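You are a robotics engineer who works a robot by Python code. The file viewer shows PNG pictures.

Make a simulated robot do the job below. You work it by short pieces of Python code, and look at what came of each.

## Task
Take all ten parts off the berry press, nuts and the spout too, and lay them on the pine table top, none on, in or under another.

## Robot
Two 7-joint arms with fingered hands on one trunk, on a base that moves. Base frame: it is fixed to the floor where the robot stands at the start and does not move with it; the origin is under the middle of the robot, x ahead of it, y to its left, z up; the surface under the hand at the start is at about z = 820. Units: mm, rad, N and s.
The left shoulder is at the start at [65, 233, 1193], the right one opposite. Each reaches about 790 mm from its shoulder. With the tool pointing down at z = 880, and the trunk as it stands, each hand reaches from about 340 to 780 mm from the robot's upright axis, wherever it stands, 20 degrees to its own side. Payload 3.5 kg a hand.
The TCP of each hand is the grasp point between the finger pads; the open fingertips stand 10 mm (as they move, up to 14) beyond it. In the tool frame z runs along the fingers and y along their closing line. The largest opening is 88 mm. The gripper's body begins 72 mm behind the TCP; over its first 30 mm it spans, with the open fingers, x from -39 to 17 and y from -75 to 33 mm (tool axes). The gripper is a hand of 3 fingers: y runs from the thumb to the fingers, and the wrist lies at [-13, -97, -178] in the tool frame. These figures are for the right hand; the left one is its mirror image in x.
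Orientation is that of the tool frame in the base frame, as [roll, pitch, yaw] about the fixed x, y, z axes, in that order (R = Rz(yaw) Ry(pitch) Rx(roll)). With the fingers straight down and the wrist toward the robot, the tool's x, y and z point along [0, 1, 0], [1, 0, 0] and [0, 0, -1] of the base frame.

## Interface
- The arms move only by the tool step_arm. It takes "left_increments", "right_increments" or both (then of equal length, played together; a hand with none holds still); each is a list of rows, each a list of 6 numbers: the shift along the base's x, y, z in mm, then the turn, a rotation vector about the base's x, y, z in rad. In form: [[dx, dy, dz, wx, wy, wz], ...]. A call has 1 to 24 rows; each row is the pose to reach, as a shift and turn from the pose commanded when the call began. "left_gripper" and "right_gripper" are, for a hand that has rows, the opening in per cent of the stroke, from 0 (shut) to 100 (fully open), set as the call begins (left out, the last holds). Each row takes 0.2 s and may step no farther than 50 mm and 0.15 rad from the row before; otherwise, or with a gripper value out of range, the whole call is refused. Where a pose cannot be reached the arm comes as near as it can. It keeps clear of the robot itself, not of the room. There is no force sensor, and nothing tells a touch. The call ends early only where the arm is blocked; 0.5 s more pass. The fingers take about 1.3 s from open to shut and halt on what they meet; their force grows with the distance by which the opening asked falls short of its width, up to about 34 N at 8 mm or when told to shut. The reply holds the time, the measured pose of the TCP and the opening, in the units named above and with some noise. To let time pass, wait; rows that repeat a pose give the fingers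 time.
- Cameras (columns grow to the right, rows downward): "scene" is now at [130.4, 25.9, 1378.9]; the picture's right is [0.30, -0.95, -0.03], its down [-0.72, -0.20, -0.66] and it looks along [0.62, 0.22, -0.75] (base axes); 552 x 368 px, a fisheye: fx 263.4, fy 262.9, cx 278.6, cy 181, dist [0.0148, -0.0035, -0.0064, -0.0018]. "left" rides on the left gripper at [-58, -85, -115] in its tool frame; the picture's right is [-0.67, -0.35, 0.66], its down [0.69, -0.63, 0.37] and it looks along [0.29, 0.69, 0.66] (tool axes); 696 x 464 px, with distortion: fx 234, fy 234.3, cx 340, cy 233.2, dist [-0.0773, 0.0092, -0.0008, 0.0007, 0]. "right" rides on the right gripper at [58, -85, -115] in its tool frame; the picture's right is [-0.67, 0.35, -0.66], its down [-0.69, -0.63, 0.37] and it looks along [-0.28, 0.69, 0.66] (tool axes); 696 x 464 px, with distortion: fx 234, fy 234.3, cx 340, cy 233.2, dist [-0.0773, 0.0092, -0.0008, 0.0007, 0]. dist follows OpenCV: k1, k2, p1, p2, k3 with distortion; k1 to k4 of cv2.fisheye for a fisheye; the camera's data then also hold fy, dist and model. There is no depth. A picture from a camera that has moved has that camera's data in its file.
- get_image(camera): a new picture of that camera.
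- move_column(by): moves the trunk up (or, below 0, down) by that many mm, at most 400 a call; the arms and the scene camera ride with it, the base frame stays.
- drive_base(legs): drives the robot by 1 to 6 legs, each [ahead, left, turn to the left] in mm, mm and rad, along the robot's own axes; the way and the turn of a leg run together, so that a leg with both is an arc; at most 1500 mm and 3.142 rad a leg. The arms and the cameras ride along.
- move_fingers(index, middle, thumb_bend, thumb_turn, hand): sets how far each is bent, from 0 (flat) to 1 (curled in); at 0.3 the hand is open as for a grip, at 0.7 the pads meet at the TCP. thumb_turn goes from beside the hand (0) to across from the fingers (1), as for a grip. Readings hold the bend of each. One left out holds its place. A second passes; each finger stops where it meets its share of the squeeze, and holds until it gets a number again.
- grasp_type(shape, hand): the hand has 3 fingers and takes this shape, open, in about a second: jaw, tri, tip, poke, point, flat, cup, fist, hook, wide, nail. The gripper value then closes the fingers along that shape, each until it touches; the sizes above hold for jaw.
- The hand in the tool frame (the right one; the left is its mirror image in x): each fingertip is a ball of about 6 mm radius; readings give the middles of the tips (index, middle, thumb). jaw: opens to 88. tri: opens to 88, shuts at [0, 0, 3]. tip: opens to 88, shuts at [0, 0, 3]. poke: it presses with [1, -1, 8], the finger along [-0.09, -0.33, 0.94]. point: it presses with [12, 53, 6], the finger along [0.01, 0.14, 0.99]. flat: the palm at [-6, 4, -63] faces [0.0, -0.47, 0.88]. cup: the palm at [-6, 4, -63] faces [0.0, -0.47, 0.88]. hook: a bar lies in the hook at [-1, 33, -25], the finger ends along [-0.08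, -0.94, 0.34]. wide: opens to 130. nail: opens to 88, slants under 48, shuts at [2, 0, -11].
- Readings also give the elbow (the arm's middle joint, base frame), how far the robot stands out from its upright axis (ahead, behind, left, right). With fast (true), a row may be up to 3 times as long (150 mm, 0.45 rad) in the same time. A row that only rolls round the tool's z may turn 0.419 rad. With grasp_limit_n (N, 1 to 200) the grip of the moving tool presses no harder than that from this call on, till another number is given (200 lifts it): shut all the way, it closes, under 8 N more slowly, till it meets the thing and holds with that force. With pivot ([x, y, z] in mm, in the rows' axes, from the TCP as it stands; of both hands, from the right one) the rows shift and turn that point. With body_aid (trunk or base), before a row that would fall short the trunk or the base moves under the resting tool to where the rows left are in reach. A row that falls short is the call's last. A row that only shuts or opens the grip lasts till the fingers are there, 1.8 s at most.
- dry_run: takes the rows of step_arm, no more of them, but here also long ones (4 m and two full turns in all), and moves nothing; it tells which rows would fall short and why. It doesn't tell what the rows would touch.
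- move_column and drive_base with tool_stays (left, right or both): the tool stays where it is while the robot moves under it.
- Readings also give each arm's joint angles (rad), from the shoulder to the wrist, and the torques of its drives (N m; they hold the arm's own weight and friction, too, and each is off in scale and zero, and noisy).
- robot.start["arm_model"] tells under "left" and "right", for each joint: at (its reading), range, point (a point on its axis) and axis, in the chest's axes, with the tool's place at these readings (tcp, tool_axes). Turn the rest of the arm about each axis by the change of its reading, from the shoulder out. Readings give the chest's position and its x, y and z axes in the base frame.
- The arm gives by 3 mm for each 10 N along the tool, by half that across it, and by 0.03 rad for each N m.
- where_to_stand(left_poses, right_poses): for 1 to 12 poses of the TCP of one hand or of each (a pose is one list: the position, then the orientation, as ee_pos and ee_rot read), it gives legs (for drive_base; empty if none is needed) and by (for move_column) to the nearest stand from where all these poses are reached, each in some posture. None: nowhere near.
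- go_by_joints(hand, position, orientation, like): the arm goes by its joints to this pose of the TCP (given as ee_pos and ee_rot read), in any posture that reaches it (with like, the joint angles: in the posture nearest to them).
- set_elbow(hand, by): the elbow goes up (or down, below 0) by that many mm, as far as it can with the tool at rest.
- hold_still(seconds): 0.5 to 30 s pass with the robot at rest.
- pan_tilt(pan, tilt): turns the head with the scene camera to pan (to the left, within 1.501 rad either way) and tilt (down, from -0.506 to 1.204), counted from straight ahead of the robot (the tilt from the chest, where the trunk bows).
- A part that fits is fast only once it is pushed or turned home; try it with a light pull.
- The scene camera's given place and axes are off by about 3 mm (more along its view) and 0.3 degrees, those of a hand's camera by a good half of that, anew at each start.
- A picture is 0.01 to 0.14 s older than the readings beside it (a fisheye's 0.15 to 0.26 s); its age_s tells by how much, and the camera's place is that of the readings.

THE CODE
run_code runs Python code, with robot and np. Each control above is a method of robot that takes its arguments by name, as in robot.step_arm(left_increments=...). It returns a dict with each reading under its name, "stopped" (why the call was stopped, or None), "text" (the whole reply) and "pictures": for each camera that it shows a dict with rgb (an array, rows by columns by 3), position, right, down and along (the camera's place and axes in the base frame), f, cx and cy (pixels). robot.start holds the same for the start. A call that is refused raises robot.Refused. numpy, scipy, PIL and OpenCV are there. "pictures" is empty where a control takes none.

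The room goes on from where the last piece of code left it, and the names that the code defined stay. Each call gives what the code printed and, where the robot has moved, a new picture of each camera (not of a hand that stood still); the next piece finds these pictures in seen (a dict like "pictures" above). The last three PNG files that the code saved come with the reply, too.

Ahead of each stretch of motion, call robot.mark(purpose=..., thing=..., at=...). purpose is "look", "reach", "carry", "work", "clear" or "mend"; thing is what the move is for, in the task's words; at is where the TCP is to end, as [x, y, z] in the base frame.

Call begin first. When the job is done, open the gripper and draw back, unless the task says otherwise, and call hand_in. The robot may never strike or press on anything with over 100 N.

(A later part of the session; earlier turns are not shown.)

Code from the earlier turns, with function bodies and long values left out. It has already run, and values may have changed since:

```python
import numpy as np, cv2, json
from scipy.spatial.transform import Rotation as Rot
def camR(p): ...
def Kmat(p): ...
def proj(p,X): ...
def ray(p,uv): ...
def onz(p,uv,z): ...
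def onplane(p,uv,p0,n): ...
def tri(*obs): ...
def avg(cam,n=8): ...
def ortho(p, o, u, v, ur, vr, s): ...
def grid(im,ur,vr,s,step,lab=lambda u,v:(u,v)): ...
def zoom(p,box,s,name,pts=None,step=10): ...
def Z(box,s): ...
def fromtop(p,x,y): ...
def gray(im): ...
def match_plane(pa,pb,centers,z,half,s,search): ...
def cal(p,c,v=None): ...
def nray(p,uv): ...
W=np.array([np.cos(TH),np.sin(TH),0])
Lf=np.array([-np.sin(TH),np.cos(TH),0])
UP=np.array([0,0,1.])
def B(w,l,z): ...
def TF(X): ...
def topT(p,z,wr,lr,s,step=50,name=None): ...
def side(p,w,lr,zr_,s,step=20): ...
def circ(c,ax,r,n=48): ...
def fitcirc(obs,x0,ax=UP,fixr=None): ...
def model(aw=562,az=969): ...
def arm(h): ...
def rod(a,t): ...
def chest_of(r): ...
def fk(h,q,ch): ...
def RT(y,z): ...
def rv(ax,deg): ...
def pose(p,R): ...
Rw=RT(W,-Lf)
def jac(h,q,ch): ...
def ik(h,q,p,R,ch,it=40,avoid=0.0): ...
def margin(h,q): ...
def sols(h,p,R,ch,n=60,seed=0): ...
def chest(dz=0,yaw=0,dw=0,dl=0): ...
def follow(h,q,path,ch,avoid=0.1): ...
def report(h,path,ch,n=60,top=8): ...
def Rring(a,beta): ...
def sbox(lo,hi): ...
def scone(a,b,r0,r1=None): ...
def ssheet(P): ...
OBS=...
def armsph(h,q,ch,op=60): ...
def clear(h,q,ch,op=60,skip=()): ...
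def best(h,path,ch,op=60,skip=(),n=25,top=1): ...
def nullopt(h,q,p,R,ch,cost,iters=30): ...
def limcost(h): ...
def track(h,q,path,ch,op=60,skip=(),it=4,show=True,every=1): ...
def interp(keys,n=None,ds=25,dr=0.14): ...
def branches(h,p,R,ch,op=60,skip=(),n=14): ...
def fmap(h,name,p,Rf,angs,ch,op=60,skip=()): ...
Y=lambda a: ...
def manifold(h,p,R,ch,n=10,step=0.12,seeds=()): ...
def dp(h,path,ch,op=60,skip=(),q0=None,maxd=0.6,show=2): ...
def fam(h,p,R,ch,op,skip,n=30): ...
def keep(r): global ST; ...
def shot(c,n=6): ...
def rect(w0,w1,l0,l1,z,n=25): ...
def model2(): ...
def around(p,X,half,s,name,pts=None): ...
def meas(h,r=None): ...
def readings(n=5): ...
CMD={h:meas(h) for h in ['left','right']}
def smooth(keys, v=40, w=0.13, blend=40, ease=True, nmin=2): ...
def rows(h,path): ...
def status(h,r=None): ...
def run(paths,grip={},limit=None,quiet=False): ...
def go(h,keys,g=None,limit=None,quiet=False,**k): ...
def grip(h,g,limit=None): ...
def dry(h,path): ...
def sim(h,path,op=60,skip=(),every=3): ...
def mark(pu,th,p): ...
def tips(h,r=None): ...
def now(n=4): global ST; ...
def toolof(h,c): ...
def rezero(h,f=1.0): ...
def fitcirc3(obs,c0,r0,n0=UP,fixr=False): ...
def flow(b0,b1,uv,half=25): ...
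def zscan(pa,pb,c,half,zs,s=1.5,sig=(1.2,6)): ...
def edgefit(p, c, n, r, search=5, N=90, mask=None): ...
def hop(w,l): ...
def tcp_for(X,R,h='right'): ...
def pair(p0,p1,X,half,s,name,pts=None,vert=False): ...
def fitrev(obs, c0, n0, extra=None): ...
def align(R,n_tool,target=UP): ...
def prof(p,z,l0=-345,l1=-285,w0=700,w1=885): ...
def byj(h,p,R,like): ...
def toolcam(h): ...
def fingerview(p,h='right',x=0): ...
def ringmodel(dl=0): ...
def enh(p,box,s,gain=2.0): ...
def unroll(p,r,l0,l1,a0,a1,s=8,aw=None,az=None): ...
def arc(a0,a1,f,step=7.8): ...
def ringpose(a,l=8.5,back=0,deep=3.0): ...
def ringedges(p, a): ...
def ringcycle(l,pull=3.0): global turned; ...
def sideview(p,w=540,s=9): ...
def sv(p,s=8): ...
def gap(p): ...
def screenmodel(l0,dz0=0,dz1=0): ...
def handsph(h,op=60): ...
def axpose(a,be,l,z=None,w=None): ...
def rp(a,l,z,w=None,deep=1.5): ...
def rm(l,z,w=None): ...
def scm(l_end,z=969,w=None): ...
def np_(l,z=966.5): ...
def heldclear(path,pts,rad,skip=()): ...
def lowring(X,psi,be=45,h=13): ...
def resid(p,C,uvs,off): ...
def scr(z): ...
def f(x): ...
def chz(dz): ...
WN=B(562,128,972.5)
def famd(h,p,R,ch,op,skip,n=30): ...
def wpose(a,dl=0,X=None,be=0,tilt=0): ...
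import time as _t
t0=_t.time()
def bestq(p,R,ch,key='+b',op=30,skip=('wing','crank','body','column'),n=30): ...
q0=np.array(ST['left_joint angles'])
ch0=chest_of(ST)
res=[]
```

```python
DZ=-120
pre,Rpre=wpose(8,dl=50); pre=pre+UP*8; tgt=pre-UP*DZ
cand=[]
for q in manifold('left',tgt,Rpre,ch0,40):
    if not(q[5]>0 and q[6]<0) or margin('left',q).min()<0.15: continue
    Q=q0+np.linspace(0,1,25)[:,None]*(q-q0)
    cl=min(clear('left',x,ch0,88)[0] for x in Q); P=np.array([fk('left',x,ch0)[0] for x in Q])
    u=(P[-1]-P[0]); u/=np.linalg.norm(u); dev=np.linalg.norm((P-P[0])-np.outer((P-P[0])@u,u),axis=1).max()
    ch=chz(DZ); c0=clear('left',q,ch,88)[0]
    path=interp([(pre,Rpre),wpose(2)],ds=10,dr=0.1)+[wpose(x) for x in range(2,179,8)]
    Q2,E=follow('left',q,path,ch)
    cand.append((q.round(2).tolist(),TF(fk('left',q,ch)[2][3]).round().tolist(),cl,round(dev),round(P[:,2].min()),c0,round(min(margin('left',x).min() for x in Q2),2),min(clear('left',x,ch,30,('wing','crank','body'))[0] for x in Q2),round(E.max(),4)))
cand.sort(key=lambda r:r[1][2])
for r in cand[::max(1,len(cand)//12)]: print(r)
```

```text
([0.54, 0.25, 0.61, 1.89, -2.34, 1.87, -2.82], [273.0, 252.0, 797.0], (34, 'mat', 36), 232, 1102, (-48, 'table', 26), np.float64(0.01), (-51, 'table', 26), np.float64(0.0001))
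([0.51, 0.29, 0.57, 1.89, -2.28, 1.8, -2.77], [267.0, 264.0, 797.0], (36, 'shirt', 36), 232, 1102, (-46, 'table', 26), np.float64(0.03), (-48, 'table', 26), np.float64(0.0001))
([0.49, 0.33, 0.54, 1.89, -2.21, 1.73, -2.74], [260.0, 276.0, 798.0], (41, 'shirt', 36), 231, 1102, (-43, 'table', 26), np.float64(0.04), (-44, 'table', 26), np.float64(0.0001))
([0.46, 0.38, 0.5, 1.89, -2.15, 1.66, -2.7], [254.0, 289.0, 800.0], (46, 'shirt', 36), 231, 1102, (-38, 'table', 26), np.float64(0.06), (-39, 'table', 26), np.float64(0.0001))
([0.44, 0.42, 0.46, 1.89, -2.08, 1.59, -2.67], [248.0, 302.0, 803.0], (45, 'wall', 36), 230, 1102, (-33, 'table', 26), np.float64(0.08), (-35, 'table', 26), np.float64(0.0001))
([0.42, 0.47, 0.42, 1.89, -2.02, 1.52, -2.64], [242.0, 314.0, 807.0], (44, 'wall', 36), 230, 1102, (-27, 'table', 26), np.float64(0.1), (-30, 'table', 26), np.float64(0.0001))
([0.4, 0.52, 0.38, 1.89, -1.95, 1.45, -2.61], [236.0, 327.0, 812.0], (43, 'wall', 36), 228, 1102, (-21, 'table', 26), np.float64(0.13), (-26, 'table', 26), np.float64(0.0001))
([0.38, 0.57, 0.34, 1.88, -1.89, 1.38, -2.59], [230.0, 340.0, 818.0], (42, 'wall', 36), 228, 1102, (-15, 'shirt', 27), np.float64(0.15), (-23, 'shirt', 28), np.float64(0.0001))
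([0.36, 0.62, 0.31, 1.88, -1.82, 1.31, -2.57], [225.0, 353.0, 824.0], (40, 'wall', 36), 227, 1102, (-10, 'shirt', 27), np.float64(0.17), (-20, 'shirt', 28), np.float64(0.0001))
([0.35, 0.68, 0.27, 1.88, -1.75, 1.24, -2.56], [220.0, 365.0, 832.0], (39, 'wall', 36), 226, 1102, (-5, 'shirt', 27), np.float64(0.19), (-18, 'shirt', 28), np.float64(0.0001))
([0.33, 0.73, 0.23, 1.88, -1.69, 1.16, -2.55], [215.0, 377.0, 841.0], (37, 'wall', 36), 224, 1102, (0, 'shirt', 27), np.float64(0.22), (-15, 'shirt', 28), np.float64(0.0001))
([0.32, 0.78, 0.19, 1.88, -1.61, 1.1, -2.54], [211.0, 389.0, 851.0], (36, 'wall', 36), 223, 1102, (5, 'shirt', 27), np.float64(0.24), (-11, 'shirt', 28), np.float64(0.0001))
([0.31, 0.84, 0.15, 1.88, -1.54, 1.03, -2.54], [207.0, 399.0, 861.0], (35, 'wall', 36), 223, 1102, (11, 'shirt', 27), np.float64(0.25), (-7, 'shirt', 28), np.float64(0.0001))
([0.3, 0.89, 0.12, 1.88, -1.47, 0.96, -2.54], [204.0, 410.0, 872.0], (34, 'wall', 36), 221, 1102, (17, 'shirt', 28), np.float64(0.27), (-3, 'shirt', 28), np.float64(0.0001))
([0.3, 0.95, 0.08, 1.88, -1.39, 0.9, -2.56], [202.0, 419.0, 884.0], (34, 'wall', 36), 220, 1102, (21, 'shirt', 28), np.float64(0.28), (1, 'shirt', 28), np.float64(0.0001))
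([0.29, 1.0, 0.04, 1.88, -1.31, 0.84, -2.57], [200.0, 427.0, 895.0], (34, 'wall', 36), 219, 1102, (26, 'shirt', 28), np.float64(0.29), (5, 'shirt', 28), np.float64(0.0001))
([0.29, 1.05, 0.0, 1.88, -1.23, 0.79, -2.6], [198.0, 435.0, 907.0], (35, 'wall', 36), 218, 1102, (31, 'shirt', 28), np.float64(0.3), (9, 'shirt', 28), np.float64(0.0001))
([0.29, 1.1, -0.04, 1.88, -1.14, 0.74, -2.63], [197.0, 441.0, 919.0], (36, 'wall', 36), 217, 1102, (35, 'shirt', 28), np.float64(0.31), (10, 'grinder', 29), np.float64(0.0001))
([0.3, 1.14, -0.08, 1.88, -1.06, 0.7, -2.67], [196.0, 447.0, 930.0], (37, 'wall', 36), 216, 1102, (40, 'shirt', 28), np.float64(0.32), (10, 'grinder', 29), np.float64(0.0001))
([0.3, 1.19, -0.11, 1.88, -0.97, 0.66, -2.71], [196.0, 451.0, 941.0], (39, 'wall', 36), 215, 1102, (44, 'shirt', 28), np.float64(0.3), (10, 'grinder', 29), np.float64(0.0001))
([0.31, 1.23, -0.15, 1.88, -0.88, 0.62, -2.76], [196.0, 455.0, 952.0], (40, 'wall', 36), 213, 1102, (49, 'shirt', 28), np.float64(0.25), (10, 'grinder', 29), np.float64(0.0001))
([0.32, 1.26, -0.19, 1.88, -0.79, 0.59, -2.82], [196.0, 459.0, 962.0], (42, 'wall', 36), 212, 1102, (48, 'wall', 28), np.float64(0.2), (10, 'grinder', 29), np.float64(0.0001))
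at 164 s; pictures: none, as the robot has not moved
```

```python
res=[]; ch=chz(DZ)
for a_ in (8,25):
  for X in (B(520,170,1130),B(480,170,1130),B(520,170,1180),B(560,170,1180),B(520,140,1180),B(560,170,1230),B(480,140,1180)):
    p_,R_=wpose(a_,X=X)
    M=[q for q in manifold('left',p_,R_,ch0,16) if q[5]>0 and q[6]<0 and margin('left',q).min()>0.22 and q[0]<1]
    for q in M[::2]:
        Q=q0+np.linspace(0,1,21)[:,None]*(q-q0)
        P=np.array([fk('left',x,ch0)[0] for x in Q]); u=(P[-1]-P[0]); Ls=np.linalg.norm(u); u/=Ls
        t=np.clip((P-P[0])@u,0,Ls); dev=np.linalg.norm((P-P[0])-np.outer(t,u),axis=1).max()
        if dev>200: continue
        cl=min(clear('left',x,ch0,88)[0] for x in Q)
        path=interp([(p_+UP*DZ,R_),(pre,Rpre),wpose(2)],ds=15,dr=0.1)
        Q2,E=follow('left',q,path,ch)
        res.append((round(dev),a_,TF(X).tolist(),q.round(2).tolist(),cl,Q2[-1].round(2).tolist(),clear('left',Q2[-1],ch,30,('wing','crank','body'))[0]))
res.sort()
for r in res[:25]: print(r)
```

```text
(174, 8, [480.0, 140.0, 1180.0], [-0.03, 1.6, 0.17, 2.26, -0.4, 0.3, -2.75], (62, 'wall', 36), [0.38, 1.15, -0.27, 1.96, -0.92, 0.44, -2.76], (30, 'shirt', 28))
(174, 8, [480.0, 140.0, 1180.0], [-0.01, 1.55, 0.18, 2.26, -0.57, 0.32, -2.6], (60, 'wall', 36), [0.37, 1.12, -0.24, 1.96, -1.0, 0.47, -2.71], (27, 'shirt', 28))
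(174, 8, [480.0, 140.0, 1180.0], [0.07, 1.37, 0.21, 2.27, -1.11, 0.48, -2.2], (51, 'wall', 36), [0.34, 0.99, -0.12, 1.96, -1.27, 0.6, -2.58], (14, 'shirt', 28))
(174, 8, [480.0, 140.0, 1180.0], [0.1, 1.27, 0.23, 2.27, -1.28, 0.58, -2.12], (46, 'wall', 36), [0.33, 0.94, -0.08, 1.95, -1.36, 0.66, -2.56], (9, 'shirt', 28))
(175, 8, [480.0, 140.0, 1180.0], [0.01, 1.5, 0.18, 2.26, -0.75, 0.35, -2.45], (58, 'wall', 36), [0.36, 1.08, -0.2, 1.96, -1.09, 0.51, -2.66], (23, 'shirt', 28))
(175, 8, [480.0, 140.0, 1180.0], [0.04, 1.44, 0.19, 2.26, -0.93, 0.4, -2.32], (55, 'wall', 36), [0.35, 1.04, -0.16, 1.96, -1.18, 0.55, -2.62], (18, 'shirt', 28))
(175, 8, [480.0, 140.0, 1180.0], [0.14, 1.16, 0.25, 2.27, -1.43, 0.71, -2.07], (40, 'wall', 36), [0.33, 0.88, -0.04, 1.95, -1.45, 0.73, -2.54], (4, 'shirt', 28))
(175, 25, [480.0, 140.0, 1180.0], [0.12, 1.45, 0.22, 2.24, -1.2, 0.66, -1.88], (55, 'wall', 36), [0.33, 0.95, -0.09, 1.95, -1.34, 0.65, -2.56], (10, 'shirt', 28))
(176, 25, [480.0, 140.0, 1180.0], [0.07, 1.54, 0.22, 2.24, -1.03, 0.57, -1.97], (60, 'wall', 36), [0.34, 1.0, -0.13, 1.96, -1.25, 0.59, -2.59], (15, 'shirt', 28))
(176, 25, [480.0, 140.0, 1180.0], [0.17, 1.34, 0.24, 2.25, -1.36, 0.79, -1.82], (49, 'wall', 36), [0.33, 0.9, -0.05, 1.95, -1.43, 0.71, -2.54], (5, 'shirt', 28))
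(177, 25, [480.0, 140.0, 1180.0], [0.02, 1.62, 0.22, 2.24, -0.86, 0.5, -2.09], (64, 'wall', 36), [0.35, 1.05, -0.18, 1.96, -1.16, 0.54, -2.63], (20, 'shirt', 28))
(178, 25, [480.0, 140.0, 1180.0], [-0.04, 1.69, 0.24, 2.23, -0.69, 0.45, -2.22], (66, 'wall', 36), [0.36, 1.1, -0.22, 1.96, -1.05, 0.49, -2.69], (25, 'shirt', 28))
(179, 8, [480.0, 140.0, 1180.0], [0.19, 1.05, 0.29, 2.27, -1.57, 0.85, -2.05], (36, 'wall', 36), [0.33, 0.81, 0.02, 1.95, -1.55, 0.82, -2.53], (-2, 'shirt', 28))
(179, 25, [480.0, 140.0, 1180.0], [-0.11, 1.75, 0.27, 2.23, -0.52, 0.41, -2.35], (67, 'wall', 36), [0.37, 1.14, -0.26, 1.96, -0.94, 0.45, -2.75], (29, 'shirt', 28))
(179, 25, [480.0, 170.0, 1130.0], [0.02, 1.24, 0.26, 2.19, -1.31, 0.84, -2.09], (45, 'wall', 36), [0.33, 0.9, -0.05, 1.95, -1.42, 0.71, -2.54], (5, 'shirt', 28))
(180, 8, [480.0, 170.0, 1130.0], [0.01, 1.08, 0.27, 2.19, -1.3, 0.76, -2.39], (38, 'wall', 36), [0.33, 0.9, -0.05, 1.95, -1.42, 0.71, -2.54], (5, 'shirt', 28))
(180, 25, [480.0, 140.0, 1180.0], [-0.2, 1.79, 0.33, 2.22, -0.36, 0.39, -2.49], (68, 'wall', 36), [0.39, 1.19, -0.31, 1.96, -0.82, 0.41, -2.83], (34, 'shirt', 28))
(180, 25, [480.0, 140.0, 1180.0], [0.21, 1.22, 0.26, 2.25, -1.5, 0.93, -1.8], (43, 'wall', 36), [0.33, 0.83, -0.0, 1.95, -1.51, 0.79, -2.53], (0, 'shirt', 28))
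(180, 25, [480.0, 170.0, 1130.0], [0.07, 1.12, 0.29, 2.19, -1.46, 0.97, -2.05], (39, 'wall', 36), [0.33, 0.82, 0.01, 1.95, -1.53, 0.8, -2.53], (-1, 'shirt', 28))
(181, 25, [480.0, 170.0, 1130.0], [-0.02, 1.34, 0.24, 2.18, -1.15, 0.72, -2.15], (50, 'wall', 36), [0.33, 0.96, -0.1, 1.96, -1.32, 0.63, -2.57], (11, 'shirt', 28))
(182, 8, [480.0, 170.0, 1130.0], [-0.02, 1.18, 0.23, 2.19, -1.13, 0.65, -2.46], (42, 'wall', 36), [0.33, 0.97, -0.11, 1.96, -1.3, 0.62, -2.57], (12, 'shirt', 28))
(182, 8, [480.0, 170.0, 1130.0], [0.05, 0.96, 0.31, 2.2, -1.45, 0.9, -2.35], (35, 'wall', 36), [0.33, 0.81, 0.01, 1.95, -1.54, 0.81, -2.53], (-2, 'shirt', 28))
(182, 25, [480.0, 140.0, 1180.0], [-0.32, 1.83, 0.43, 2.21, -0.23, 0.39, -2.61], (69, 'wall', 36), [0.41, 1.22, -0.34, 1.96, -0.72, 0.38, -2.9], (37, 'shirt', 28))
(182, 25, [520.0, 140.0, 1180.0], [0.92, 1.82, -0.83, 2.15, -0.18, 0.4, -2.67], (72, 'wall', 27), [0.41, 1.22, -0.34, 1.96, -0.72, 0.38, -2.9], (37, 'shirt', 28))
(184, 8, [480.0, 170.0, 1130.0], [-0.05, 1.27, 0.2, 2.19, -0.96, 0.56, -2.56], (46, 'wall', 36), [0.34, 1.04, -0.16, 1.96, -1.19, 0.55, -2.62], (18, 'shirt', 28))
at 164 s; pictures: none, as the robot has not moved
```

```python
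p_,R_=wpose(8,X=B(485,160,1150))
lk=np.array([-0.03,1.4,0.19,2.21,-0.78,0.44,-2.55]); q,e=ik('left',lk,p_,R_,ch0); print(q.round(2),e)
Q=q0+np.linspace(0,1,21)[:,None]*(q-q0); print(min(clear('left',x,ch0,88)[0] for x in Q))
mark('reach','wing nut',wpose(0)[0])
r=byj('left',p_,R_,q); print(r['stopped'])
if not r['stopped']:
    r=keep(robot.move_column(by=DZ)); print(r['text'])
    for h in('left','right'): CMD[h]=meas(h); status(h)
```

```text
[-0.02  1.4   0.17  2.2  -0.8   0.46 -2.58] 2.6326535324396394e-07
(52, 'wall', 36)
left t 168.8 at [ 484.6  162.  1151.7] off [-0.6 -1.3  0.2] rot off [-0.   0.1  0. ] grip 87.8 q [-0.19  2.18 -0.12  2.2  -1.7  -0.83 -0.76] elbow [ 174.  432. 1330.] chest z 1175.5
None
time: 170.8
left_ee_pos: [421.4, 286.7, 1033.0]
left_ee_rot: [-1.594, 1.43, -2.891]
left_grip_width: 87.8
left_shape: jaw
left_bend: [0.3, 0.3, 0.3, 0.97]
left_fingertips: [[-4.5, 48.7, 2.3], [9.1, 50.1, 3.2], [-0.2, -50.1, 0.9]]
left_joint angles: [0.539, 2.34, -0.756, 2.405, -1.662, -0.939, -0.759]
left_joint torques: [4.89, 7.52, 3.12, -1.9, 0.11, -0.4, -0.07]
left_elbow: [68.1, 445.3, 1233.6]
right_ee_pos: [654.5, -161.6, 956.5]
right_ee_rot: [3.138, 0.003, 2.015]
right_grip_width: 72.6
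right_shape: wide
right_bend: [0.37, 0.37, 0.38, 0.98]
right_fingertips: [[4.1, 41.8, 3.2], [-8.7, 42.8, 4.2], [0.4, -42.7, 2.5]]
right_joint angles: [1.22, 1.557, -0.613, 2.15, 1.789, -1.52, 1.243]
right_joint torques: [7.78, 6.03, 5.9, -0.94, -0.31, 0.1, -0.05]
right_elbow: [450.4, -468.4, 1081.4]
trunk travel left (down, up): [-130.0, 325.0]
robot x, y, heading: [86.2, -38.0, 0.266]
stands out: [582.0, 255.0, 546.0, 574.0]
chest position: [136.2, -25.0, 1046.3]
chest axes: [[0.9282, 0.254, -0.2718], [-0.2639, 0.9645, -0.0001], [0.2621, 0.0718, 0.9624]]
head pan, tilt: [0.028, 0.719]
left t 170.8 at [ 482.7  163.6 1033. ] off [0. 0. 0.] rot off [0. 0. 0.] grip 87.8 q [ 0.54  2.34 -0.76  2.4  -1.66 -0.94 -0.76] elbow [ 185.  411. 1234.] chest z 1046.3
right t 170.8 at [ 587.4 -330.8  956.5] off [0. 0. 0.] rot off [0. 0. 0.] grip 72.6 q [ 1.22  1.56 -0.61  2.15  1.79 -1.52  1.24] elbow [ 309. -572. 1081.] chest z 1046.3
at 171 s; pictures: scene, right, left
```

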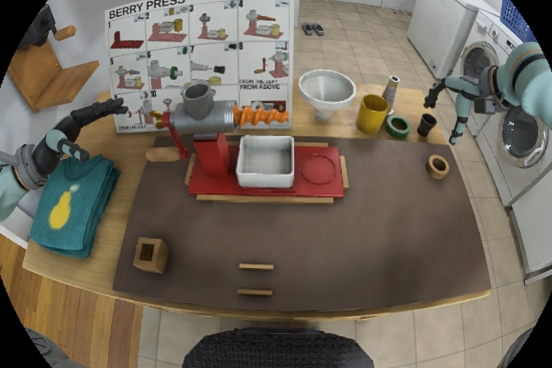

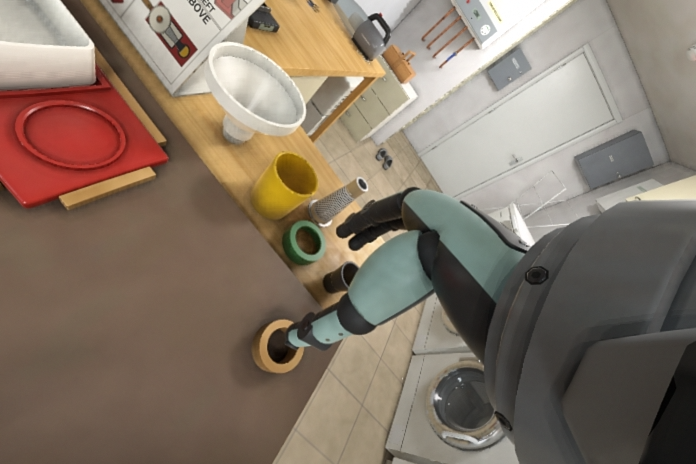

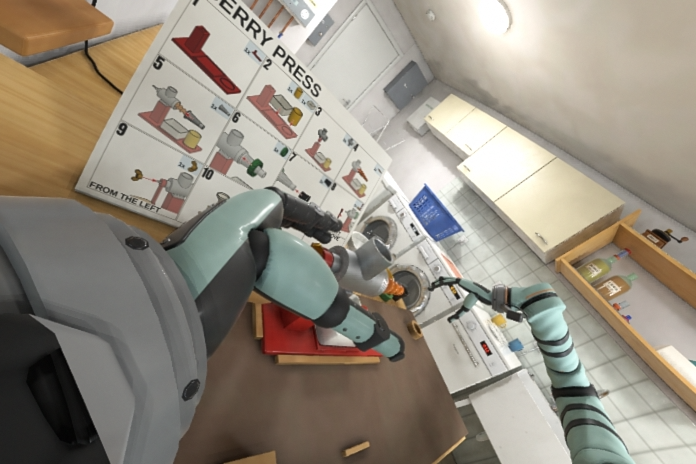

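```python
ch=chest_of(ST); q0=np.array(ST['left_joint angles'])
p_,R_,Ps,As=fk('left',q0,ch); print('fk err',(p_-meas('left')[0]).round(1),'shoulder',TF(Ps[1]).round())
def wpose(a,dl=0,X=None,be=0,tilt=0):
    R=rv(Lf,a)@rv(W,be)@Rw@Rot.from_rotvec([np.radians(tilt),0,0]).as_matrix(); return tcp_for((WN if X is None else X)+Lf*dl,R,'left'),R
for a_ in (-15,0,20,40,60,90,135,165,180):
    print('a',a_)
    M=manifold('left',*wpose(a_),ch,30); rows_=[]
    for q in M:
        if q[4]>0.5 or q[6]>0.6: continue
        el=TF(fk('left',q,ch)[2][3]); 
        if el[1]<250: continue
        rows_.append((np.sign(q[5]),el[2],q,el))
    for sg in (-1,1):
        rr=sorted([r for r in rows_ if r[0]==sg],key=lambda r:r[1]); last=-1e9
        for r in rr:
            if r[1]-last>55: last=r[1]; print('    ',r[2].round(2),r[3].round(),'m%.2f'%margin('left',r[2]).min(),clear('left',r[2],ch,30,('wing','crank','body','column'))[0])
```

```text
fk err [-2.  -1.9  2.8] shoulder [ 172.  178. 1037.]
a -15
     [ 0.34  1.32 -0.24  2.09 -2.77 -0.39 -0.69] [229. 463. 954.] m0.09 (20, 'shirt', 30)
     [ 0.52  1.54 -0.56  2.1  -2.11 -0.55 -1.18] [ 248.  470. 1018.] m0.41 (20, 'shirt', 30)
     [ 1.04  1.68 -1.21  2.12 -1.78 -0.77 -1.33] [ 271.  463. 1073.] m0.39 (20, 'shirt', 30)
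     [ 1.94  1.63 -2.27  2.11 -1.55 -1.05 -1.36] [ 303.  440. 1129.] m0.30 (20, 'shirt', 30)
     [-0.72  2.54  0.22  2.01 -1.07 -1.55 -1.16] [ 343.  362. 1188.] m0.03 (20, 'shirt', 30)
     [ 0.45  0.27  0.45  2.1  -1.92  1.36 -2.96] [253. 258. 757.] m0.04 (-57, 'shirt', 28)
     [ 0.3   0.77  0.14  2.09 -1.32  0.72 -2.92] [219. 385. 822.] m0.08 (-32, 'shirt', 28)
a 0
     [ 0.37  1.48 -0.28  2.14 -2.78 -0.28 -0.43] [ 232.  472. 1000.] m0.09 (44, 'shirt', 30)
     [ 0.64  1.67 -0.68  2.16 -2.07 -0.44 -0.98] [ 248.  470. 1058.] m0.36 (41, 'wall', 26)
     [ 1.61  1.75 -1.8   2.18 -1.76 -0.67 -1.15] [ 271.  456. 1114.] m0.34 (36, 'wall', 26)
     [-0.69  2.3   0.38  2.06 -1.39 -1.03 -1.09] [ 298.  408. 1173.] m0.26 (44, 'shirt', 30)
     [ 0.5   0.26  0.49  2.15 -2.16  1.57 -2.69] [267. 255. 760.] m0.31 (-56, 'table', 26)
     [ 0.33  0.77  0.2   2.14 -1.64  0.88 -2.47] [225. 385. 823.] m0.38 (-16, 'shirt', 28)
     [ 0.29  1.05  0.05  2.13 -1.27  0.55 -2.53] [218. 435. 885.] m0.38 (8, 'shirt', 28)
     [ 0.29  1.27 -0.09  2.14 -0.74  0.34 -2.87] [222. 460. 941.] m0.13 (31, 'shirt', 28)
a 20
     [ 0.64  1.72 -0.58  2.17 -2.78 -0.27 -0.01] [ 243.  470. 1076.] m0.08 (44, 'wall', 26)
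     [ 1.9   1.8  -2.    2.2  -2.13 -0.42 -0.59] [ 260.  454. 1132.] m0.32 (42, 'wall', 26)
     [-0.48  2.27  0.27  2.1  -1.64 -0.73 -0.7 ] [ 280.  410. 1188.] m0.29 (62, 'wall', 36)
     [ 0.59  0.28  0.53  2.17 -2.42  1.9  -2.44] [295. 256. 772.] m0.34 (-66, 'table', 26)
     [ 0.39  0.81  0.23  2.16 -1.85  1.14 -2.08] [243. 391. 835.] m0.35 (-13, 'shirt', 27)
     [ 0.33  1.11  0.08  2.15 -1.54  0.76 -2.02] [230. 443. 904.] m0.36 (25, 'shirt', 27)
     [ 0.33  1.33 -0.04  2.15 -1.24  0.51 -2.1 ] [228. 465. 961.] m0.36 (52, 'wall', 27)
     [ 0.38  1.53 -0.21  2.16 -0.71  0.32 -2.45] [ 233.  473. 1019.] m0.35 (46, 'wall', 27)
a 40
     [-0.97  2.07  0.98  2.03 -2.82 -0.43  0.5 ] [ 255.  443. 1143.] m0.04 (50, 'wall', 26)
     [-0.34  2.31  0.2   2.06 -2.06 -0.62 -0.02] [ 276.  401. 1206.] m0.25 (70, 'wall', 26)
     [ 0.7   0.32  0.53  2.14 -2.66  2.27 -2.31] [326. 260. 789.] m0.21 (-81, 'table', 36)
     [ 0.5   0.83  0.24  2.13 -1.97  1.47 -1.84] [271. 391. 847.] m0.39 (-18, 'table', 36)
     [ 0.44  1.12  0.1   2.12 -1.66  1.09 -1.75] [252. 441. 912.] m0.39 (34, 'shirt', 26)
     [ 0.43  1.36 -0.04  2.12 -1.38  0.81 -1.77] [245. 464. 974.] m0.39 (44, 'wall', 26)
     [ 0.48  1.55 -0.21  2.12 -1.07  0.6  -1.89] [ 244.  472. 1029.] m0.39 (41, 'wall', 26)
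     [ 0.77  1.74 -0.63  2.14 -0.58  0.43 -2.23] [ 248.  467. 1087.] m0.37 (40, 'wall', 26)
     [ 2.09  1.8  -2.1   2.16  0.01  0.39 -2.81] [ 260.  451. 1142.] m0.19 (43, 'wall', 26)
a 60
     [-0.28  2.51  0.09  1.98 -2.17 -0.83  0.56] [ 293.  359. 1240.] m0.06 (85, 'base', 7)
     [ 0.79  0.38  0.5   2.05 -2.86  2.63 -2.24] [351. 270. 810.] m0.00 (-77, 'table', 36)
     [ 0.61  0.89  0.19  2.04 -1.97  1.71 -1.65] [298. 397. 871.] m0.47 (-14, 'table', 36)
     [ 0.57  1.17  0.03  2.04 -1.64  1.34 -1.57] [278. 442. 933.] m0.47 (38, 'wall', 26)
     [ 0.59  1.4  -0.14  2.04 -1.36  1.07 -1.59] [267. 462. 993.] m0.47 (30, 'wall', 26)
     [ 0.75  1.62 -0.44  2.05 -1.02  0.84 -1.72] [ 263.  466. 1058.] m0.46 (29, 'wall', 26)
     [ 1.36  1.76 -1.19  2.08 -0.68  0.69 -1.94] [ 266.  458. 1113.] m0.43 (33, 'wall', 26)
     [ 2.47  1.7  -2.46  2.06 -0.26  0.61 -2.33] [ 276.  436. 1171.] m0.10 (43, 'wall', 26)
     [-0.3   2.43  0.17  1.98  0.42  0.77 -2.89] [ 287.  377. 1227.] m0.11 (84, 'wall', 26)
a 90
     [ 0.86  0.57  0.34  1.86 -2.72  2.78 -1.9 ] [368. 312. 848.] m0.08 (-71, 'shirt', 36)
     [ 0.78  0.95  0.06  1.86 -1.9   2.01 -1.44] [334. 397. 903.] m0.66 (-18, 'shirt', 36)
     [ 0.79  1.21 -0.16  1.86 -1.54  1.67 -1.39] [316. 434. 961.] m0.66 (21, 'wall', 36)
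     [ 0.92  1.45 -0.47  1.87 -1.21  1.41 -1.44] [ 305.  451. 1027.] m0.65 (17, 'wall', 36)
     [ 1.27  1.61 -0.96  1.88 -0.94  1.23 -1.57] [ 301.  450. 1085.] m0.63 (20, 'wall', 36)
     [ 1.99  1.65 -1.84  1.89 -0.65  1.1  -1.76] [ 304.  435. 1144.] m0.62 (28, 'wall', 36)
a 135
     [ 0.95  0.74  0.07  1.53 -2.27  2.8  -1.37] [385. 340. 891.] m0.06 (-42, 'shirt', 36)
     [ 0.99  1.06 -0.31  1.54 -1.56  2.23 -1.14] [366. 397. 953.] m0.64 (20, 'shirt', 36)
     [ 1.14  1.26 -0.66  1.55 -1.23  2.   -1.2 ] [ 360.  418. 1010.] m0.86 (18, 'wall', 36)
     [ 1.46  1.4  -1.18  1.56 -0.94  1.85 -1.33] [ 359.  420. 1071.] m0.95 (16, 'wall', 36)
     [ 1.9   1.42 -1.81  1.56 -0.68  1.77 -1.53] [ 364.  404. 1130.] m0.75 (23, 'ghandle', 30)
     [ 2.29  1.28 -2.43  1.55 -0.41  1.77 -1.8 ] [ 377.  367. 1187.] m0.14 (23, 'ghandle', 30)
a 165
     [ 0.98  0.73 -0.01  1.36 -2.64 -2.84 -1.6 ] [391. 332. 892.] m0.02 (-41, 'shirt', 36)
     [ 1.05  1.01 -0.43  1.37 -2.75 -2.39 -2.23] [381. 382. 949.] m0.11 (8, 'grinder', 29)
     [ 1.26  1.21 -0.91  1.38 -2.63 -2.21 -2.61] [ 381.  402. 1014.] m0.24 (9, 'grinder', 29)
     [ 1.58  1.3  -1.45  1.39 -2.45 -2.15 -2.88] [ 387.  397. 1073.] m0.12 (15, 'grinder', 29)
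     [ 0.98  0.72 -0.01  1.36 -2.08  2.86 -1.02] [392. 331. 891.] m0.00 (-42, 'shirt', 36)
     [ 1.06  1.04 -0.48  1.37 -1.37  2.36 -0.91] [381. 386. 956.] m0.50 (8, 'grinder', 29)
     [ 1.29  1.23 -0.97  1.38 -1.01  2.2  -1.06] [ 381.  402. 1022.] m0.67 (10, 'grinder', 29)
     [ 1.62  1.3  -1.52  1.39 -0.77  2.15 -1.26] [ 388.  396. 1079.] m0.72 (16, 'grinder', 29)
     [ 2.01  1.23 -2.16  1.38 -0.55  2.19 -1.55] [ 403.  366. 1138.] m0.40 (16, 'grinder', 30)
a 180
     [ 0.96  0.67  0.02  1.31 -2.56 -2.84 -1.35] [391. 320. 880.] m0.02 (-53, 'shirt', 36)
     [ 1.03  0.96 -0.42  1.31 -2.63 -2.42 -1.99] [383. 374. 936.] m0.24 (3, 'shirt', 36)
     [ 1.23  1.17 -0.92  1.33 -2.46 -2.28 -2.36] [ 385.  395. 1001.] m0.40 (1, 'grinder', 29)
     [ 1.55  1.25 -1.46  1.33 -2.25 -2.26 -2.62] [ 394.  391. 1060.] m0.38 (3, 'grinder', 29)
     [ 1.92  1.2  -2.1   1.33 -1.95 -2.35 -2.83] [ 411.  363. 1119.] m0.17 (10, 'grinder', 29)
     [ 0.96  0.66  0.03  1.31 -2.    2.86 -0.77] [392. 318. 878.] m0.00 (-55, 'shirt', 36)
     [ 1.04  0.99 -0.47  1.31 -1.29  2.4  -0.71] [383. 377. 943.] m0.47 (4, 'grinder', 29)
     [ 1.26  1.18 -0.98  1.33 -0.95  2.27 -0.9 ] [ 386.  396. 1008.] m0.59 (1, 'grinder', 29)
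     [ 1.58  1.26 -1.53  1.33 -0.73  2.27 -1.14] [ 396.  390. 1066.] m0.60 (3, 'grinder', 29)
     [ 1.95  1.18 -2.16  1.33 -0.55  2.37 -1.48] [ 413.  359. 1124.] m0.40 (11, 'grinder', 30)
at 171 s; pictures: none, as the robot has not moved
```

```python
for a_,X in ((15,B(555,172,992)),(25,B(555,172,992)),(8,B(555,172,992))):
    p_,R_=wpose(a_,X=X)
    M=[q for q in manifold('left',p_,R_,ch,30) if q[5]>0 and q[6]<0 and margin('left',q).min()>0.25 and 890<TF(fk('left',q,ch)[2][3])[2]<1060]
    M.sort(key=lambda q:q[1])
    for q in M[::max(1,len(M)//4)]:
        Q=q0+np.linspace(0,1,21)[:,None]*(q-q0)
        P=np.array([fk('left',x,ch)[0] for x in Q]); u=(P[-1]-P[0]); Ls=np.linalg.norm(u); u/=Ls
        t=np.clip((P-P[0])@u,0,Ls); dev=np.linalg.norm((P-P[0])-np.outer(t,u),axis=1).max()
        cl=min(clear('left',x,ch,88)[0] for x in Q)
        path=interp([(p_,R_),wpose(2)],ds=10,dr=0.1); n1=len(path)-1; path+=[wpose(x) for x in range(2,171,8)]
        Q2,E=follow('left',q,path,ch)
        print(a_,q.round(2),'dev',round(dev),'zmin',round(P[:,2].min()),cl,'|',Q2[n1].round(2),clear('left',Q2[n1],ch,30,('wing','crank','body'))[0],min(clear('left',x,ch,30,('wing','crank','body'))[0] for x in Q2))
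```

```text
15 [ 0.25  1.05  0.28  2.1  -1.44  0.91 -2.26] dev 46 zmin 993 (11, 'wing', 5) | [ 0.31  0.89  0.14  2.14 -1.53  0.75 -2.42] (-5, 'shirt', 27) (-5, 'shirt', 27)
15 [ 0.22  1.16  0.24  2.1  -1.29  0.78 -2.3 ] dev 39 zmin 990 (15, 'wing', 5) | [ 0.29  1.    0.09  2.14 -1.4   0.63 -2.44] (5, 'shirt', 27) (5, 'grinder', 29)
15 [ 0.18  1.26  0.2   2.1  -1.12  0.67 -2.37] dev 35 zmin 985 (14, 'wing', 10) | [ 0.29  1.09  0.03  2.14 -1.25  0.52 -2.49] (15, 'shirt', 28) (5, 'grinder', 29)
15 [ 0.15  1.35  0.16  2.1  -0.95  0.59 -2.46] dev 33 zmin 980 (13, 'wing', 10) | [ 0.29  1.17 -0.01  2.14 -1.1   0.44 -2.57] (23, 'shirt', 28) (6, 'grinder', 29)
15 [ 0.13  1.43  0.13  2.09 -0.77  0.52 -2.58] dev 34 zmin 974 (14, 'wing', 10) | [ 0.29  1.23 -0.05  2.14 -0.95  0.38 -2.66] (29, 'shirt', 28) (6, 'grinder', 29)
15 [ 0.11  1.5   0.11  2.09 -0.59  0.48 -2.72] dev 38 zmin 968 (17, 'wing', 10) | [ 0.29  1.27 -0.08  2.14 -0.81  0.34 -2.76] (34, 'shirt', 28) (6, 'grinder', 29)
25 [ 0.3   1.05  0.3   2.1  -1.56  1.08 -2.09] dev 47 zmin 993 (10, 'wing', 5) | [ 0.32  0.81  0.18  2.14 -1.62  0.85 -2.42] (-11, 'shirt', 27) (-11, 'shirt', 27)
25 [ 0.24  1.22  0.24  2.09 -1.34  0.87 -2.12] dev 38 zmin 990 (16, 'wing', 5) | [ 0.3   0.96  0.1   2.14 -1.44  0.67 -2.43] (2, 'shirt', 27) (2, 'shirt', 27)
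25 [ 0.19  1.38  0.18  2.09 -1.1   0.71 -2.21] dev 33 zmin 982 (13, 'wing', 10) | [ 0.29  1.1   0.03  2.14 -1.24  0.52 -2.49] (15, 'shirt', 28) (5, 'grinder', 29)
25 [ 0.14  1.51  0.13  2.09 -0.83  0.59 -2.37] dev 34 zmin 974 (15, 'wing', 10) | [ 0.29  1.2  -0.03  2.14 -1.03  0.41 -2.61] (26, 'shirt', 28) (6, 'grinder', 29)
25 [ 0.11  1.62  0.1   2.08 -0.56  0.52 -2.56] dev 41 zmin 966 (22, 'wing', 10) | [ 0.29  1.27 -0.08  2.14 -0.82  0.34 -2.76] (34, 'shirt', 28) (6, 'grinder', 29)
8 [ 0.22  1.08  0.25  2.1  -1.3   0.78 -2.43] dev 43 zmin 993 (14, 'wing', 5) | [ 0.29  0.98  0.09  2.14 -1.42  0.64 -2.44] (4, 'shirt', 27) (4, 'shirt', 27)
8 [ 0.2   1.13  0.23  2.1  -1.22  0.72 -2.46] dev 40 zmin 990 (16, 'wing', 5) | [ 0.29  1.04  0.06  2.14 -1.34  0.58 -2.46] (9, 'shirt', 27) (5, 'grinder', 29)
8 [ 0.19  1.18  0.21  2.1  -1.13  0.67 -2.5 ] dev 37 zmin 987 (15, 'wing', 10) | [ 0.29  1.09  0.04  2.14 -1.26  0.53 -2.49] (14, 'shirt', 28) (5, 'grinder', 29)
8 [ 0.18  1.22  0.19  2.1  -1.05  0.62 -2.54] dev 36 zmin 984 (14, 'wing', 10) | [ 0.29  1.13  0.01  2.14 -1.18  0.48 -2.53] (19, 'shirt', 28) (5, 'grinder', 29)
8 [ 0.16  1.27  0.17  2.1  -0.96  0.58 -2.59] dev 35 zmin 981 (13, 'wing', 10) | [ 0.29  1.17 -0.01  2.14 -1.1   0.44 -2.57] (23, 'shirt', 28) (6, 'grinder', 29)
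8 [ 0.15  1.31  0.15  2.09 -0.87  0.55 -2.65] dev 35 zmin 978 (13, 'wing', 10) | [ 0.29  1.2  -0.03  2.14 -1.02  0.41 -2.62] (26, 'shirt', 28) (6, 'grinder', 29)
8 [ 0.14  1.34  0.14  2.09 -0.78  0.52 -2.71] dev 35 zmin 975 (13, 'wing', 10) | [ 0.29  1.23 -0.05  2.14 -0.94  0.38 -2.67] (29, 'shirt', 28) (6, 'grinder', 29)
at 171 s; pictures: none, as the robot has not moved
```

```python
p_,R_=wpose(15,X=B(545,195,1012))
q,e=ik('left',np.array([0.05,1.42,0.2,2.08,-0.9,0.65,-2.5]),p_,R_,ch); print(q.round(2),e,TF(fk('left',q,ch)[2][3]))
Q=q0+np.linspace(0,1,21)[:,None]*(q-q0); print(min(clear('left',x,ch,88)[0] for x in Q))
path=interp([(p_,R_),wpose(2)],ds=10,dr=0.1); Q2,E=follow('left',q,path,ch); print(Q2[-1].round(2),clear('left',Q2[-1],ch,30,('wing','crank','body'))[0])
mark('reach','wing nut',wpose(0)[0])
r=byj('left',p_,R_,q); print(r['stopped'], r['text'][-300:])
c=shot('left',6); a=shot('scene',6)
Zc=around(c,WN,(110,90),5,'c.png'); Za=around(a,WN,(60,45),9,'a.png')
```

```text
[ 0.04  1.38  0.32  2.08 -0.87  0.67 -2.53] 9.02637335476493e-08 [182.5 475.7 983.3]
(16, 'wing', 10)
[ 0.29  1.18 -0.02  2.14 -1.08  0.43 -2.58] (24, 'shirt', 28)
left t 173.6 at [ 545.2  198.1 1013.4] off [-0.1 -0.2 -0. ] rot off [-0.   0.1 -0. ] grip 87.8 q [-0.06  1.49  0.37  2.09 -0.65  0.59 -2.66] elbow [ 180.  481. 1014.] chest z 1041.6
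None 1078.9]
trunk travel left (down, up): [-130.0, 325.0]
robot x, y, heading: [86.2, -38.0, 0.266]
stands out: [584.0, 255.0, 607.0, 574.0]
chest position: [139.0, -23.3, 1041.6]
chest axes: [[0.9261, 0.2532, -0.2798], [-0.2638, 0.9646, -0.0003], [0.2698, 0.0741, 0.9601]]
head pan, tilt: [0.028, 0.719]
c.png box (249, 204, 469, 384) scale 5
a.png box (96, 69, 216, 159) scale 9
at 174 s; pictures: scene, left, c.png, a.png
```

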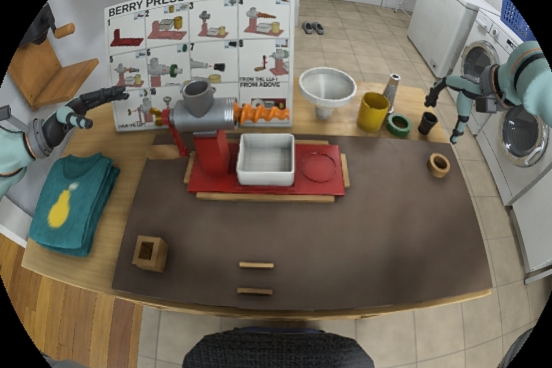

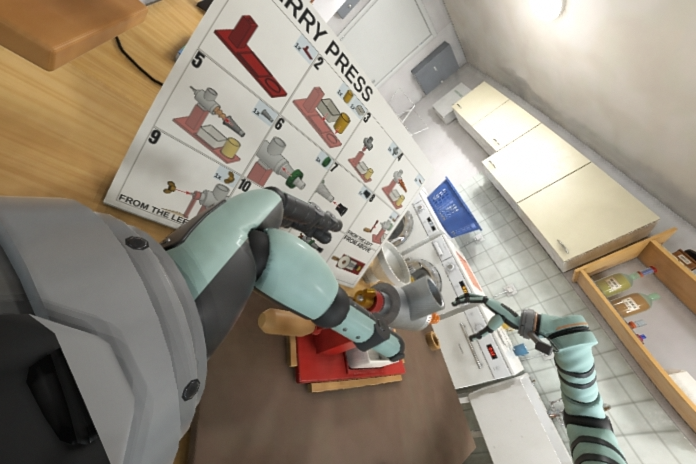

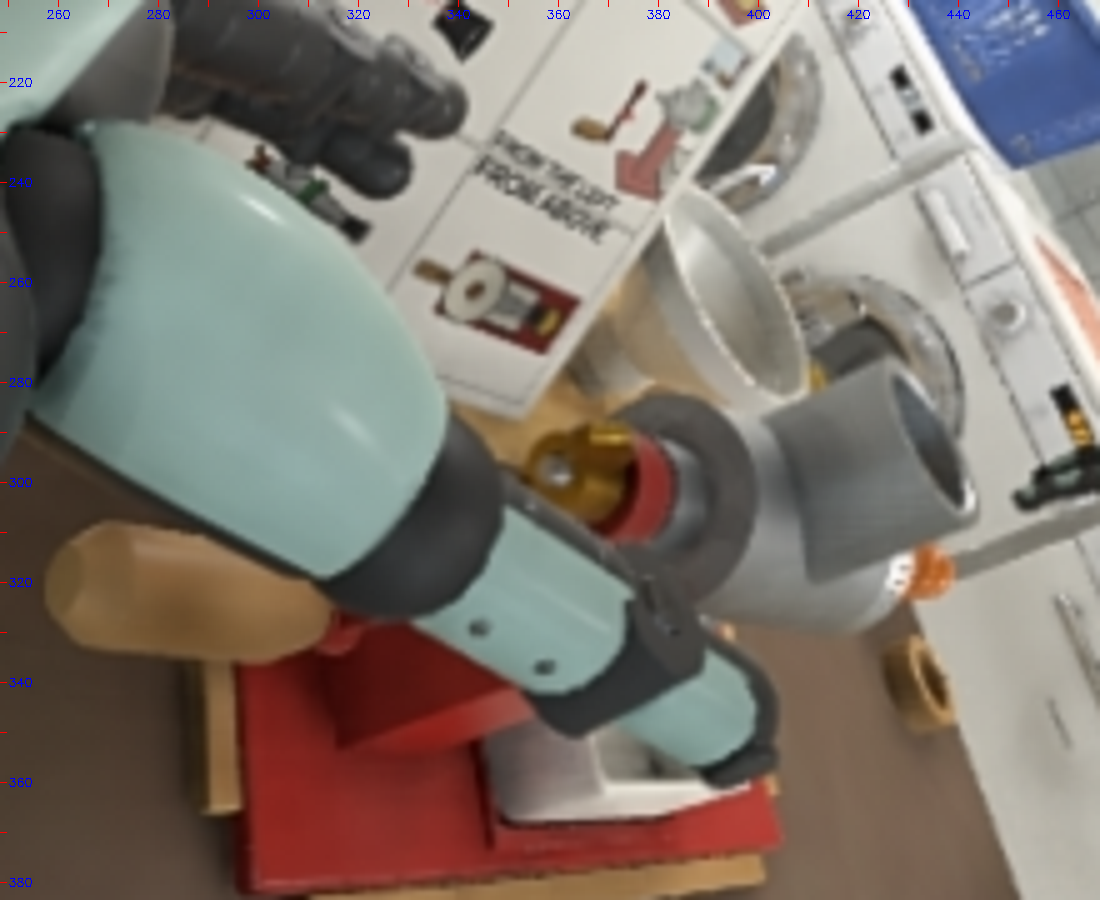

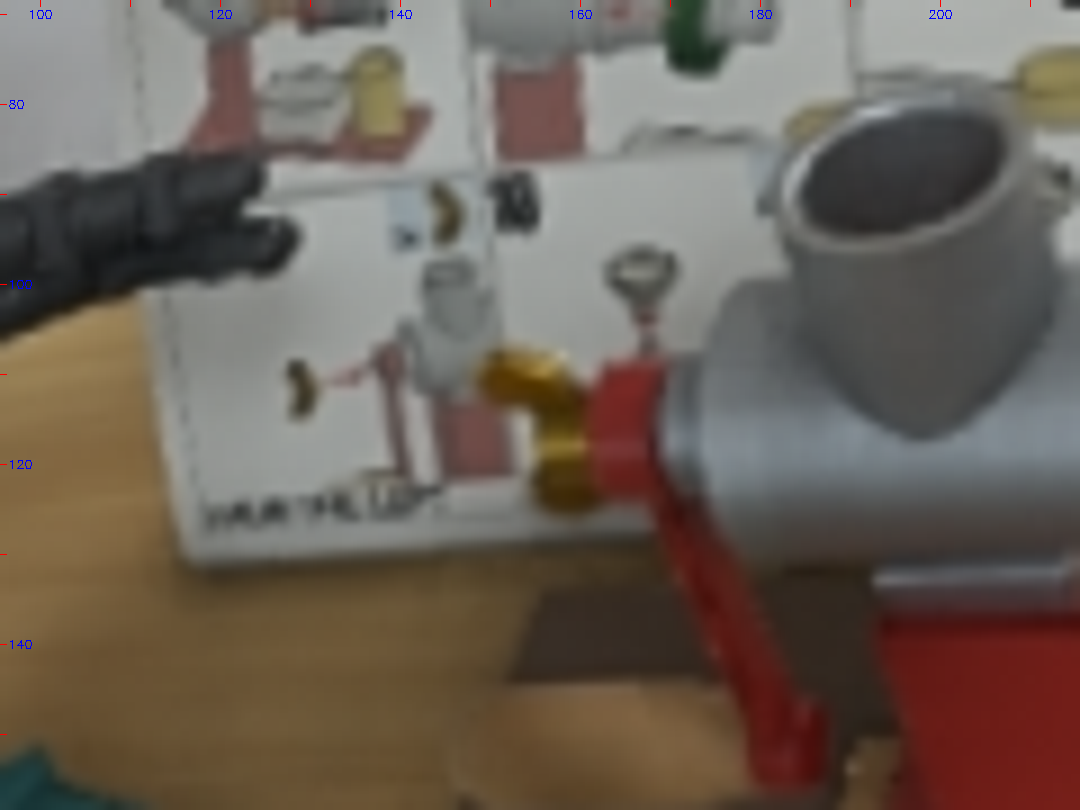

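```python
def nutmodel(aw=562,az=972.5,l0=118,phi=0,s=0,crank=True):
    O=B(aw,0,az); P=[]
    if crank: P+=[circ(O+Lf*l0,Lf,13,36),circ(O+Lf*(l0-11),Lf,13,36),circ(O+Lf*98,Lf,22.5,48),circ(O+Lf*9,Lf,22.5,48)]
    P+=[circ(O+Lf*(l0+s),Lf,8,24),circ(O+Lf*(l0+s+12),Lf,8,24),[O+Lf*(l0+s+13)]]
    d=rv(Lf,phi)@UP
    for sg in (1,-1): P+=[[O+Lf*(l0+s+l_)+d*sg*r_ for l_,r_ in ((12,8),(16,11),(20,15),(19,19),(15,20),(10,17),(5,12),(2,8))]]
    return np.vstack(P)
pts=nutmodel()
Zc=around(c,WN,(50,40),11,'c.png',pts); Za=around(a,WN,(36,27),15,'a.png',pts)
print(TF(c['position']),TF(a['position']))
```

```text
c.png box (309, 254, 409, 334) scale 11
a.png box (120, 87, 192, 141) scale 15
[ 478.3  311.9 1091.9] [ 290.   -61.3 1221.5]
at 174 s; pictures: c.png, a.png
```

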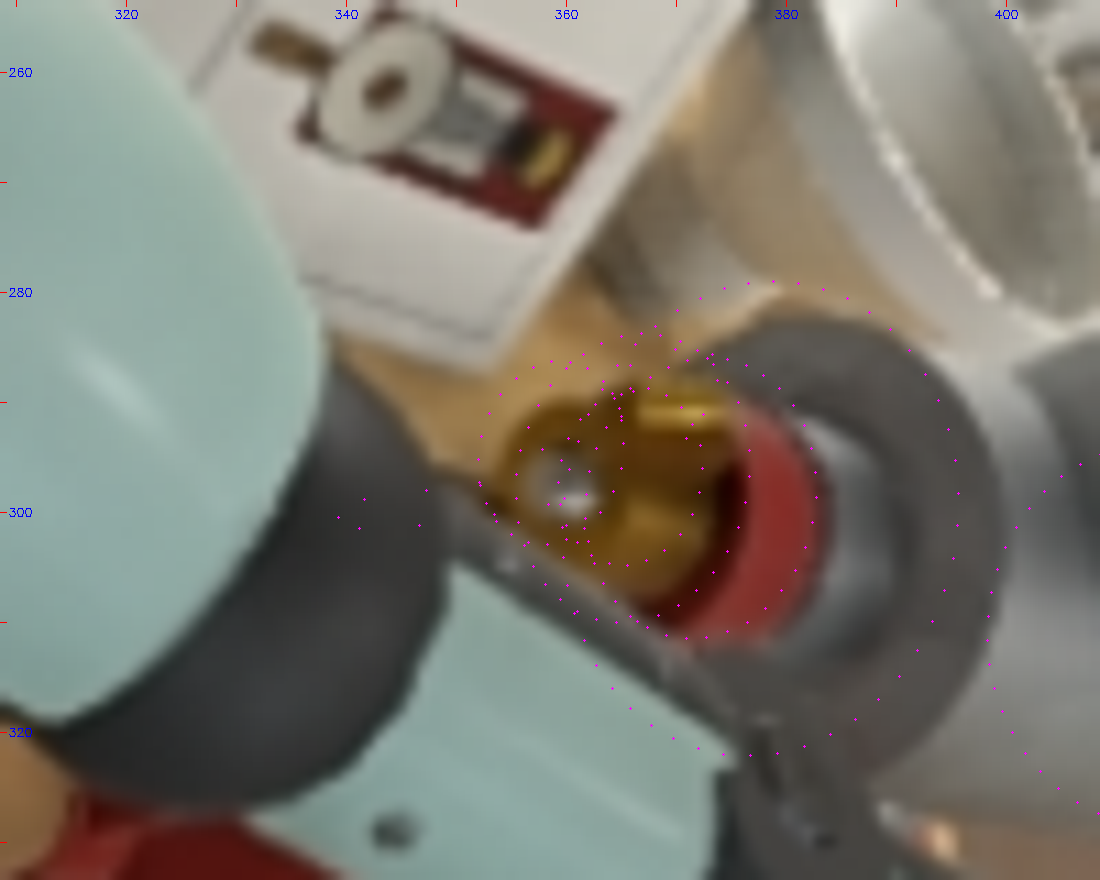

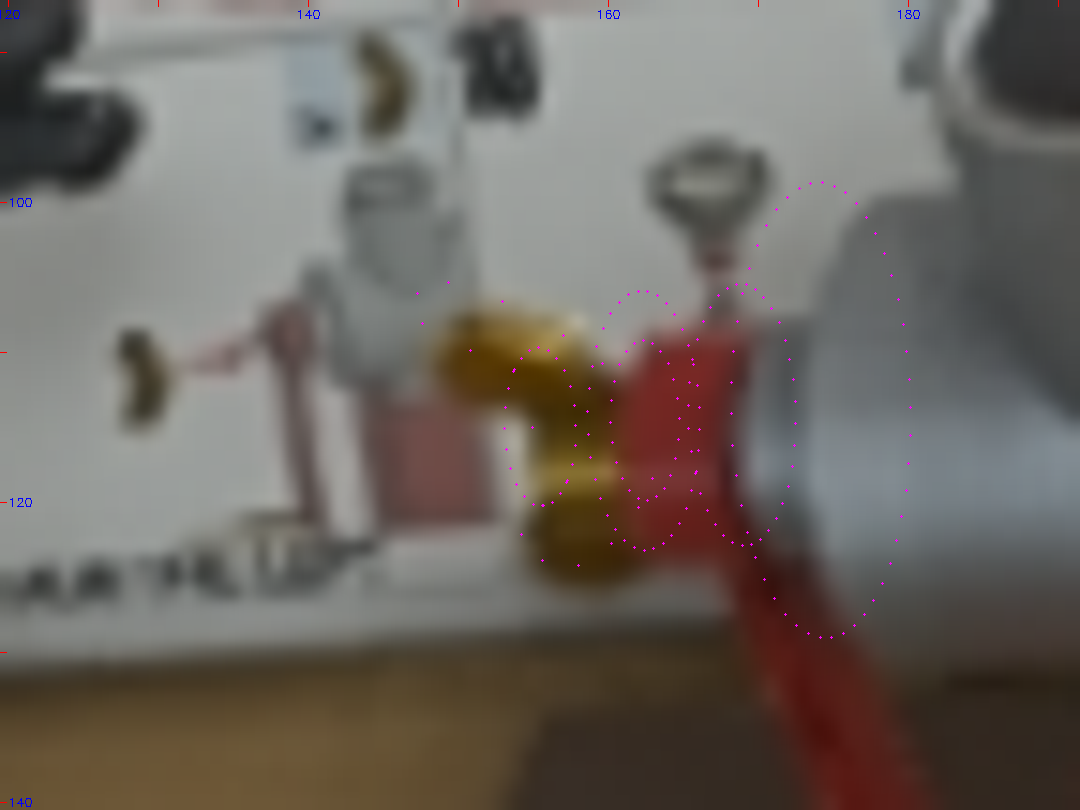

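```python
c1,a1=c,a; Zc1,Za1=Zc,Za
print(tri((c,Zc(565,485)),(a,Za(550,450))))
WN=B(560,127,971)
ch=chest_of(ST)
path=smooth([CMD['left'],wpose(4,dl=42,X=WN+UP*4),wpose(2,dl=26)],v=25,blend=20)
Q=sim('left',path,40,skip=('column',),every=2)
run({'left':path},{'left':42})
c=shot('left',8); a=shot('scene',8); p,R=meas('left')
T=[p+R@np.array(t) for t in ST['left_fingertips']]; print([TF(t) for t in T])
pts=np.vstack([nutmodel(560,971,117)]+T)
Zc=around(c,WN,(70,55),8,'c.png',pts); Za=around(a,WN+Lf*10,(44,33),12,'a.png',pts)
```

```text
(array([504.6, 273. , 972. ]), [0.2, 0.1])
[ 548.  193. 1006.] [ 0.01  1.45  0.29  2.09 -0.67  0.57 -2.69] m0.31  [185. 480. 998.] [(35, 'wall', 28), (45, 'wing', 5)]
[559. 173. 979.] [ 0.16  1.3   0.11  2.09 -0.76  0.5  -2.81] m0.19  [201. 469. 949.] [(28, 'wing', 5), (42, 'shirt', 28)]
[560. 156. 972.] [ 0.21  1.24  0.05  2.11 -0.84  0.46 -2.8 ] m0.21  [208. 462. 931.] [(17, 'wing', 5), (28, 'shirt', 28)]
least (17, 'wing', 5)
left t 175.1 at [561.  155.7 971.5] off [ 0.9 -0.6 -1. ] rot off [-0.   0.1  0.2] grip 35.1 q [ 0.2   1.2   0.09  2.13 -0.95  0.49 -2.71] elbow [203. 457. 920.] chest z 1042.6
[array([583.7, 153.3, 976.1]), array([585.2, 152.7, 961.7]), array([538.6, 154.1, 972.4])]
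c.png box (303, 230, 443, 340) scale 8
a.png box (107, 84, 195, 150) scale 12
at 175 s; pictures: scene, left, c.png, a.png
```

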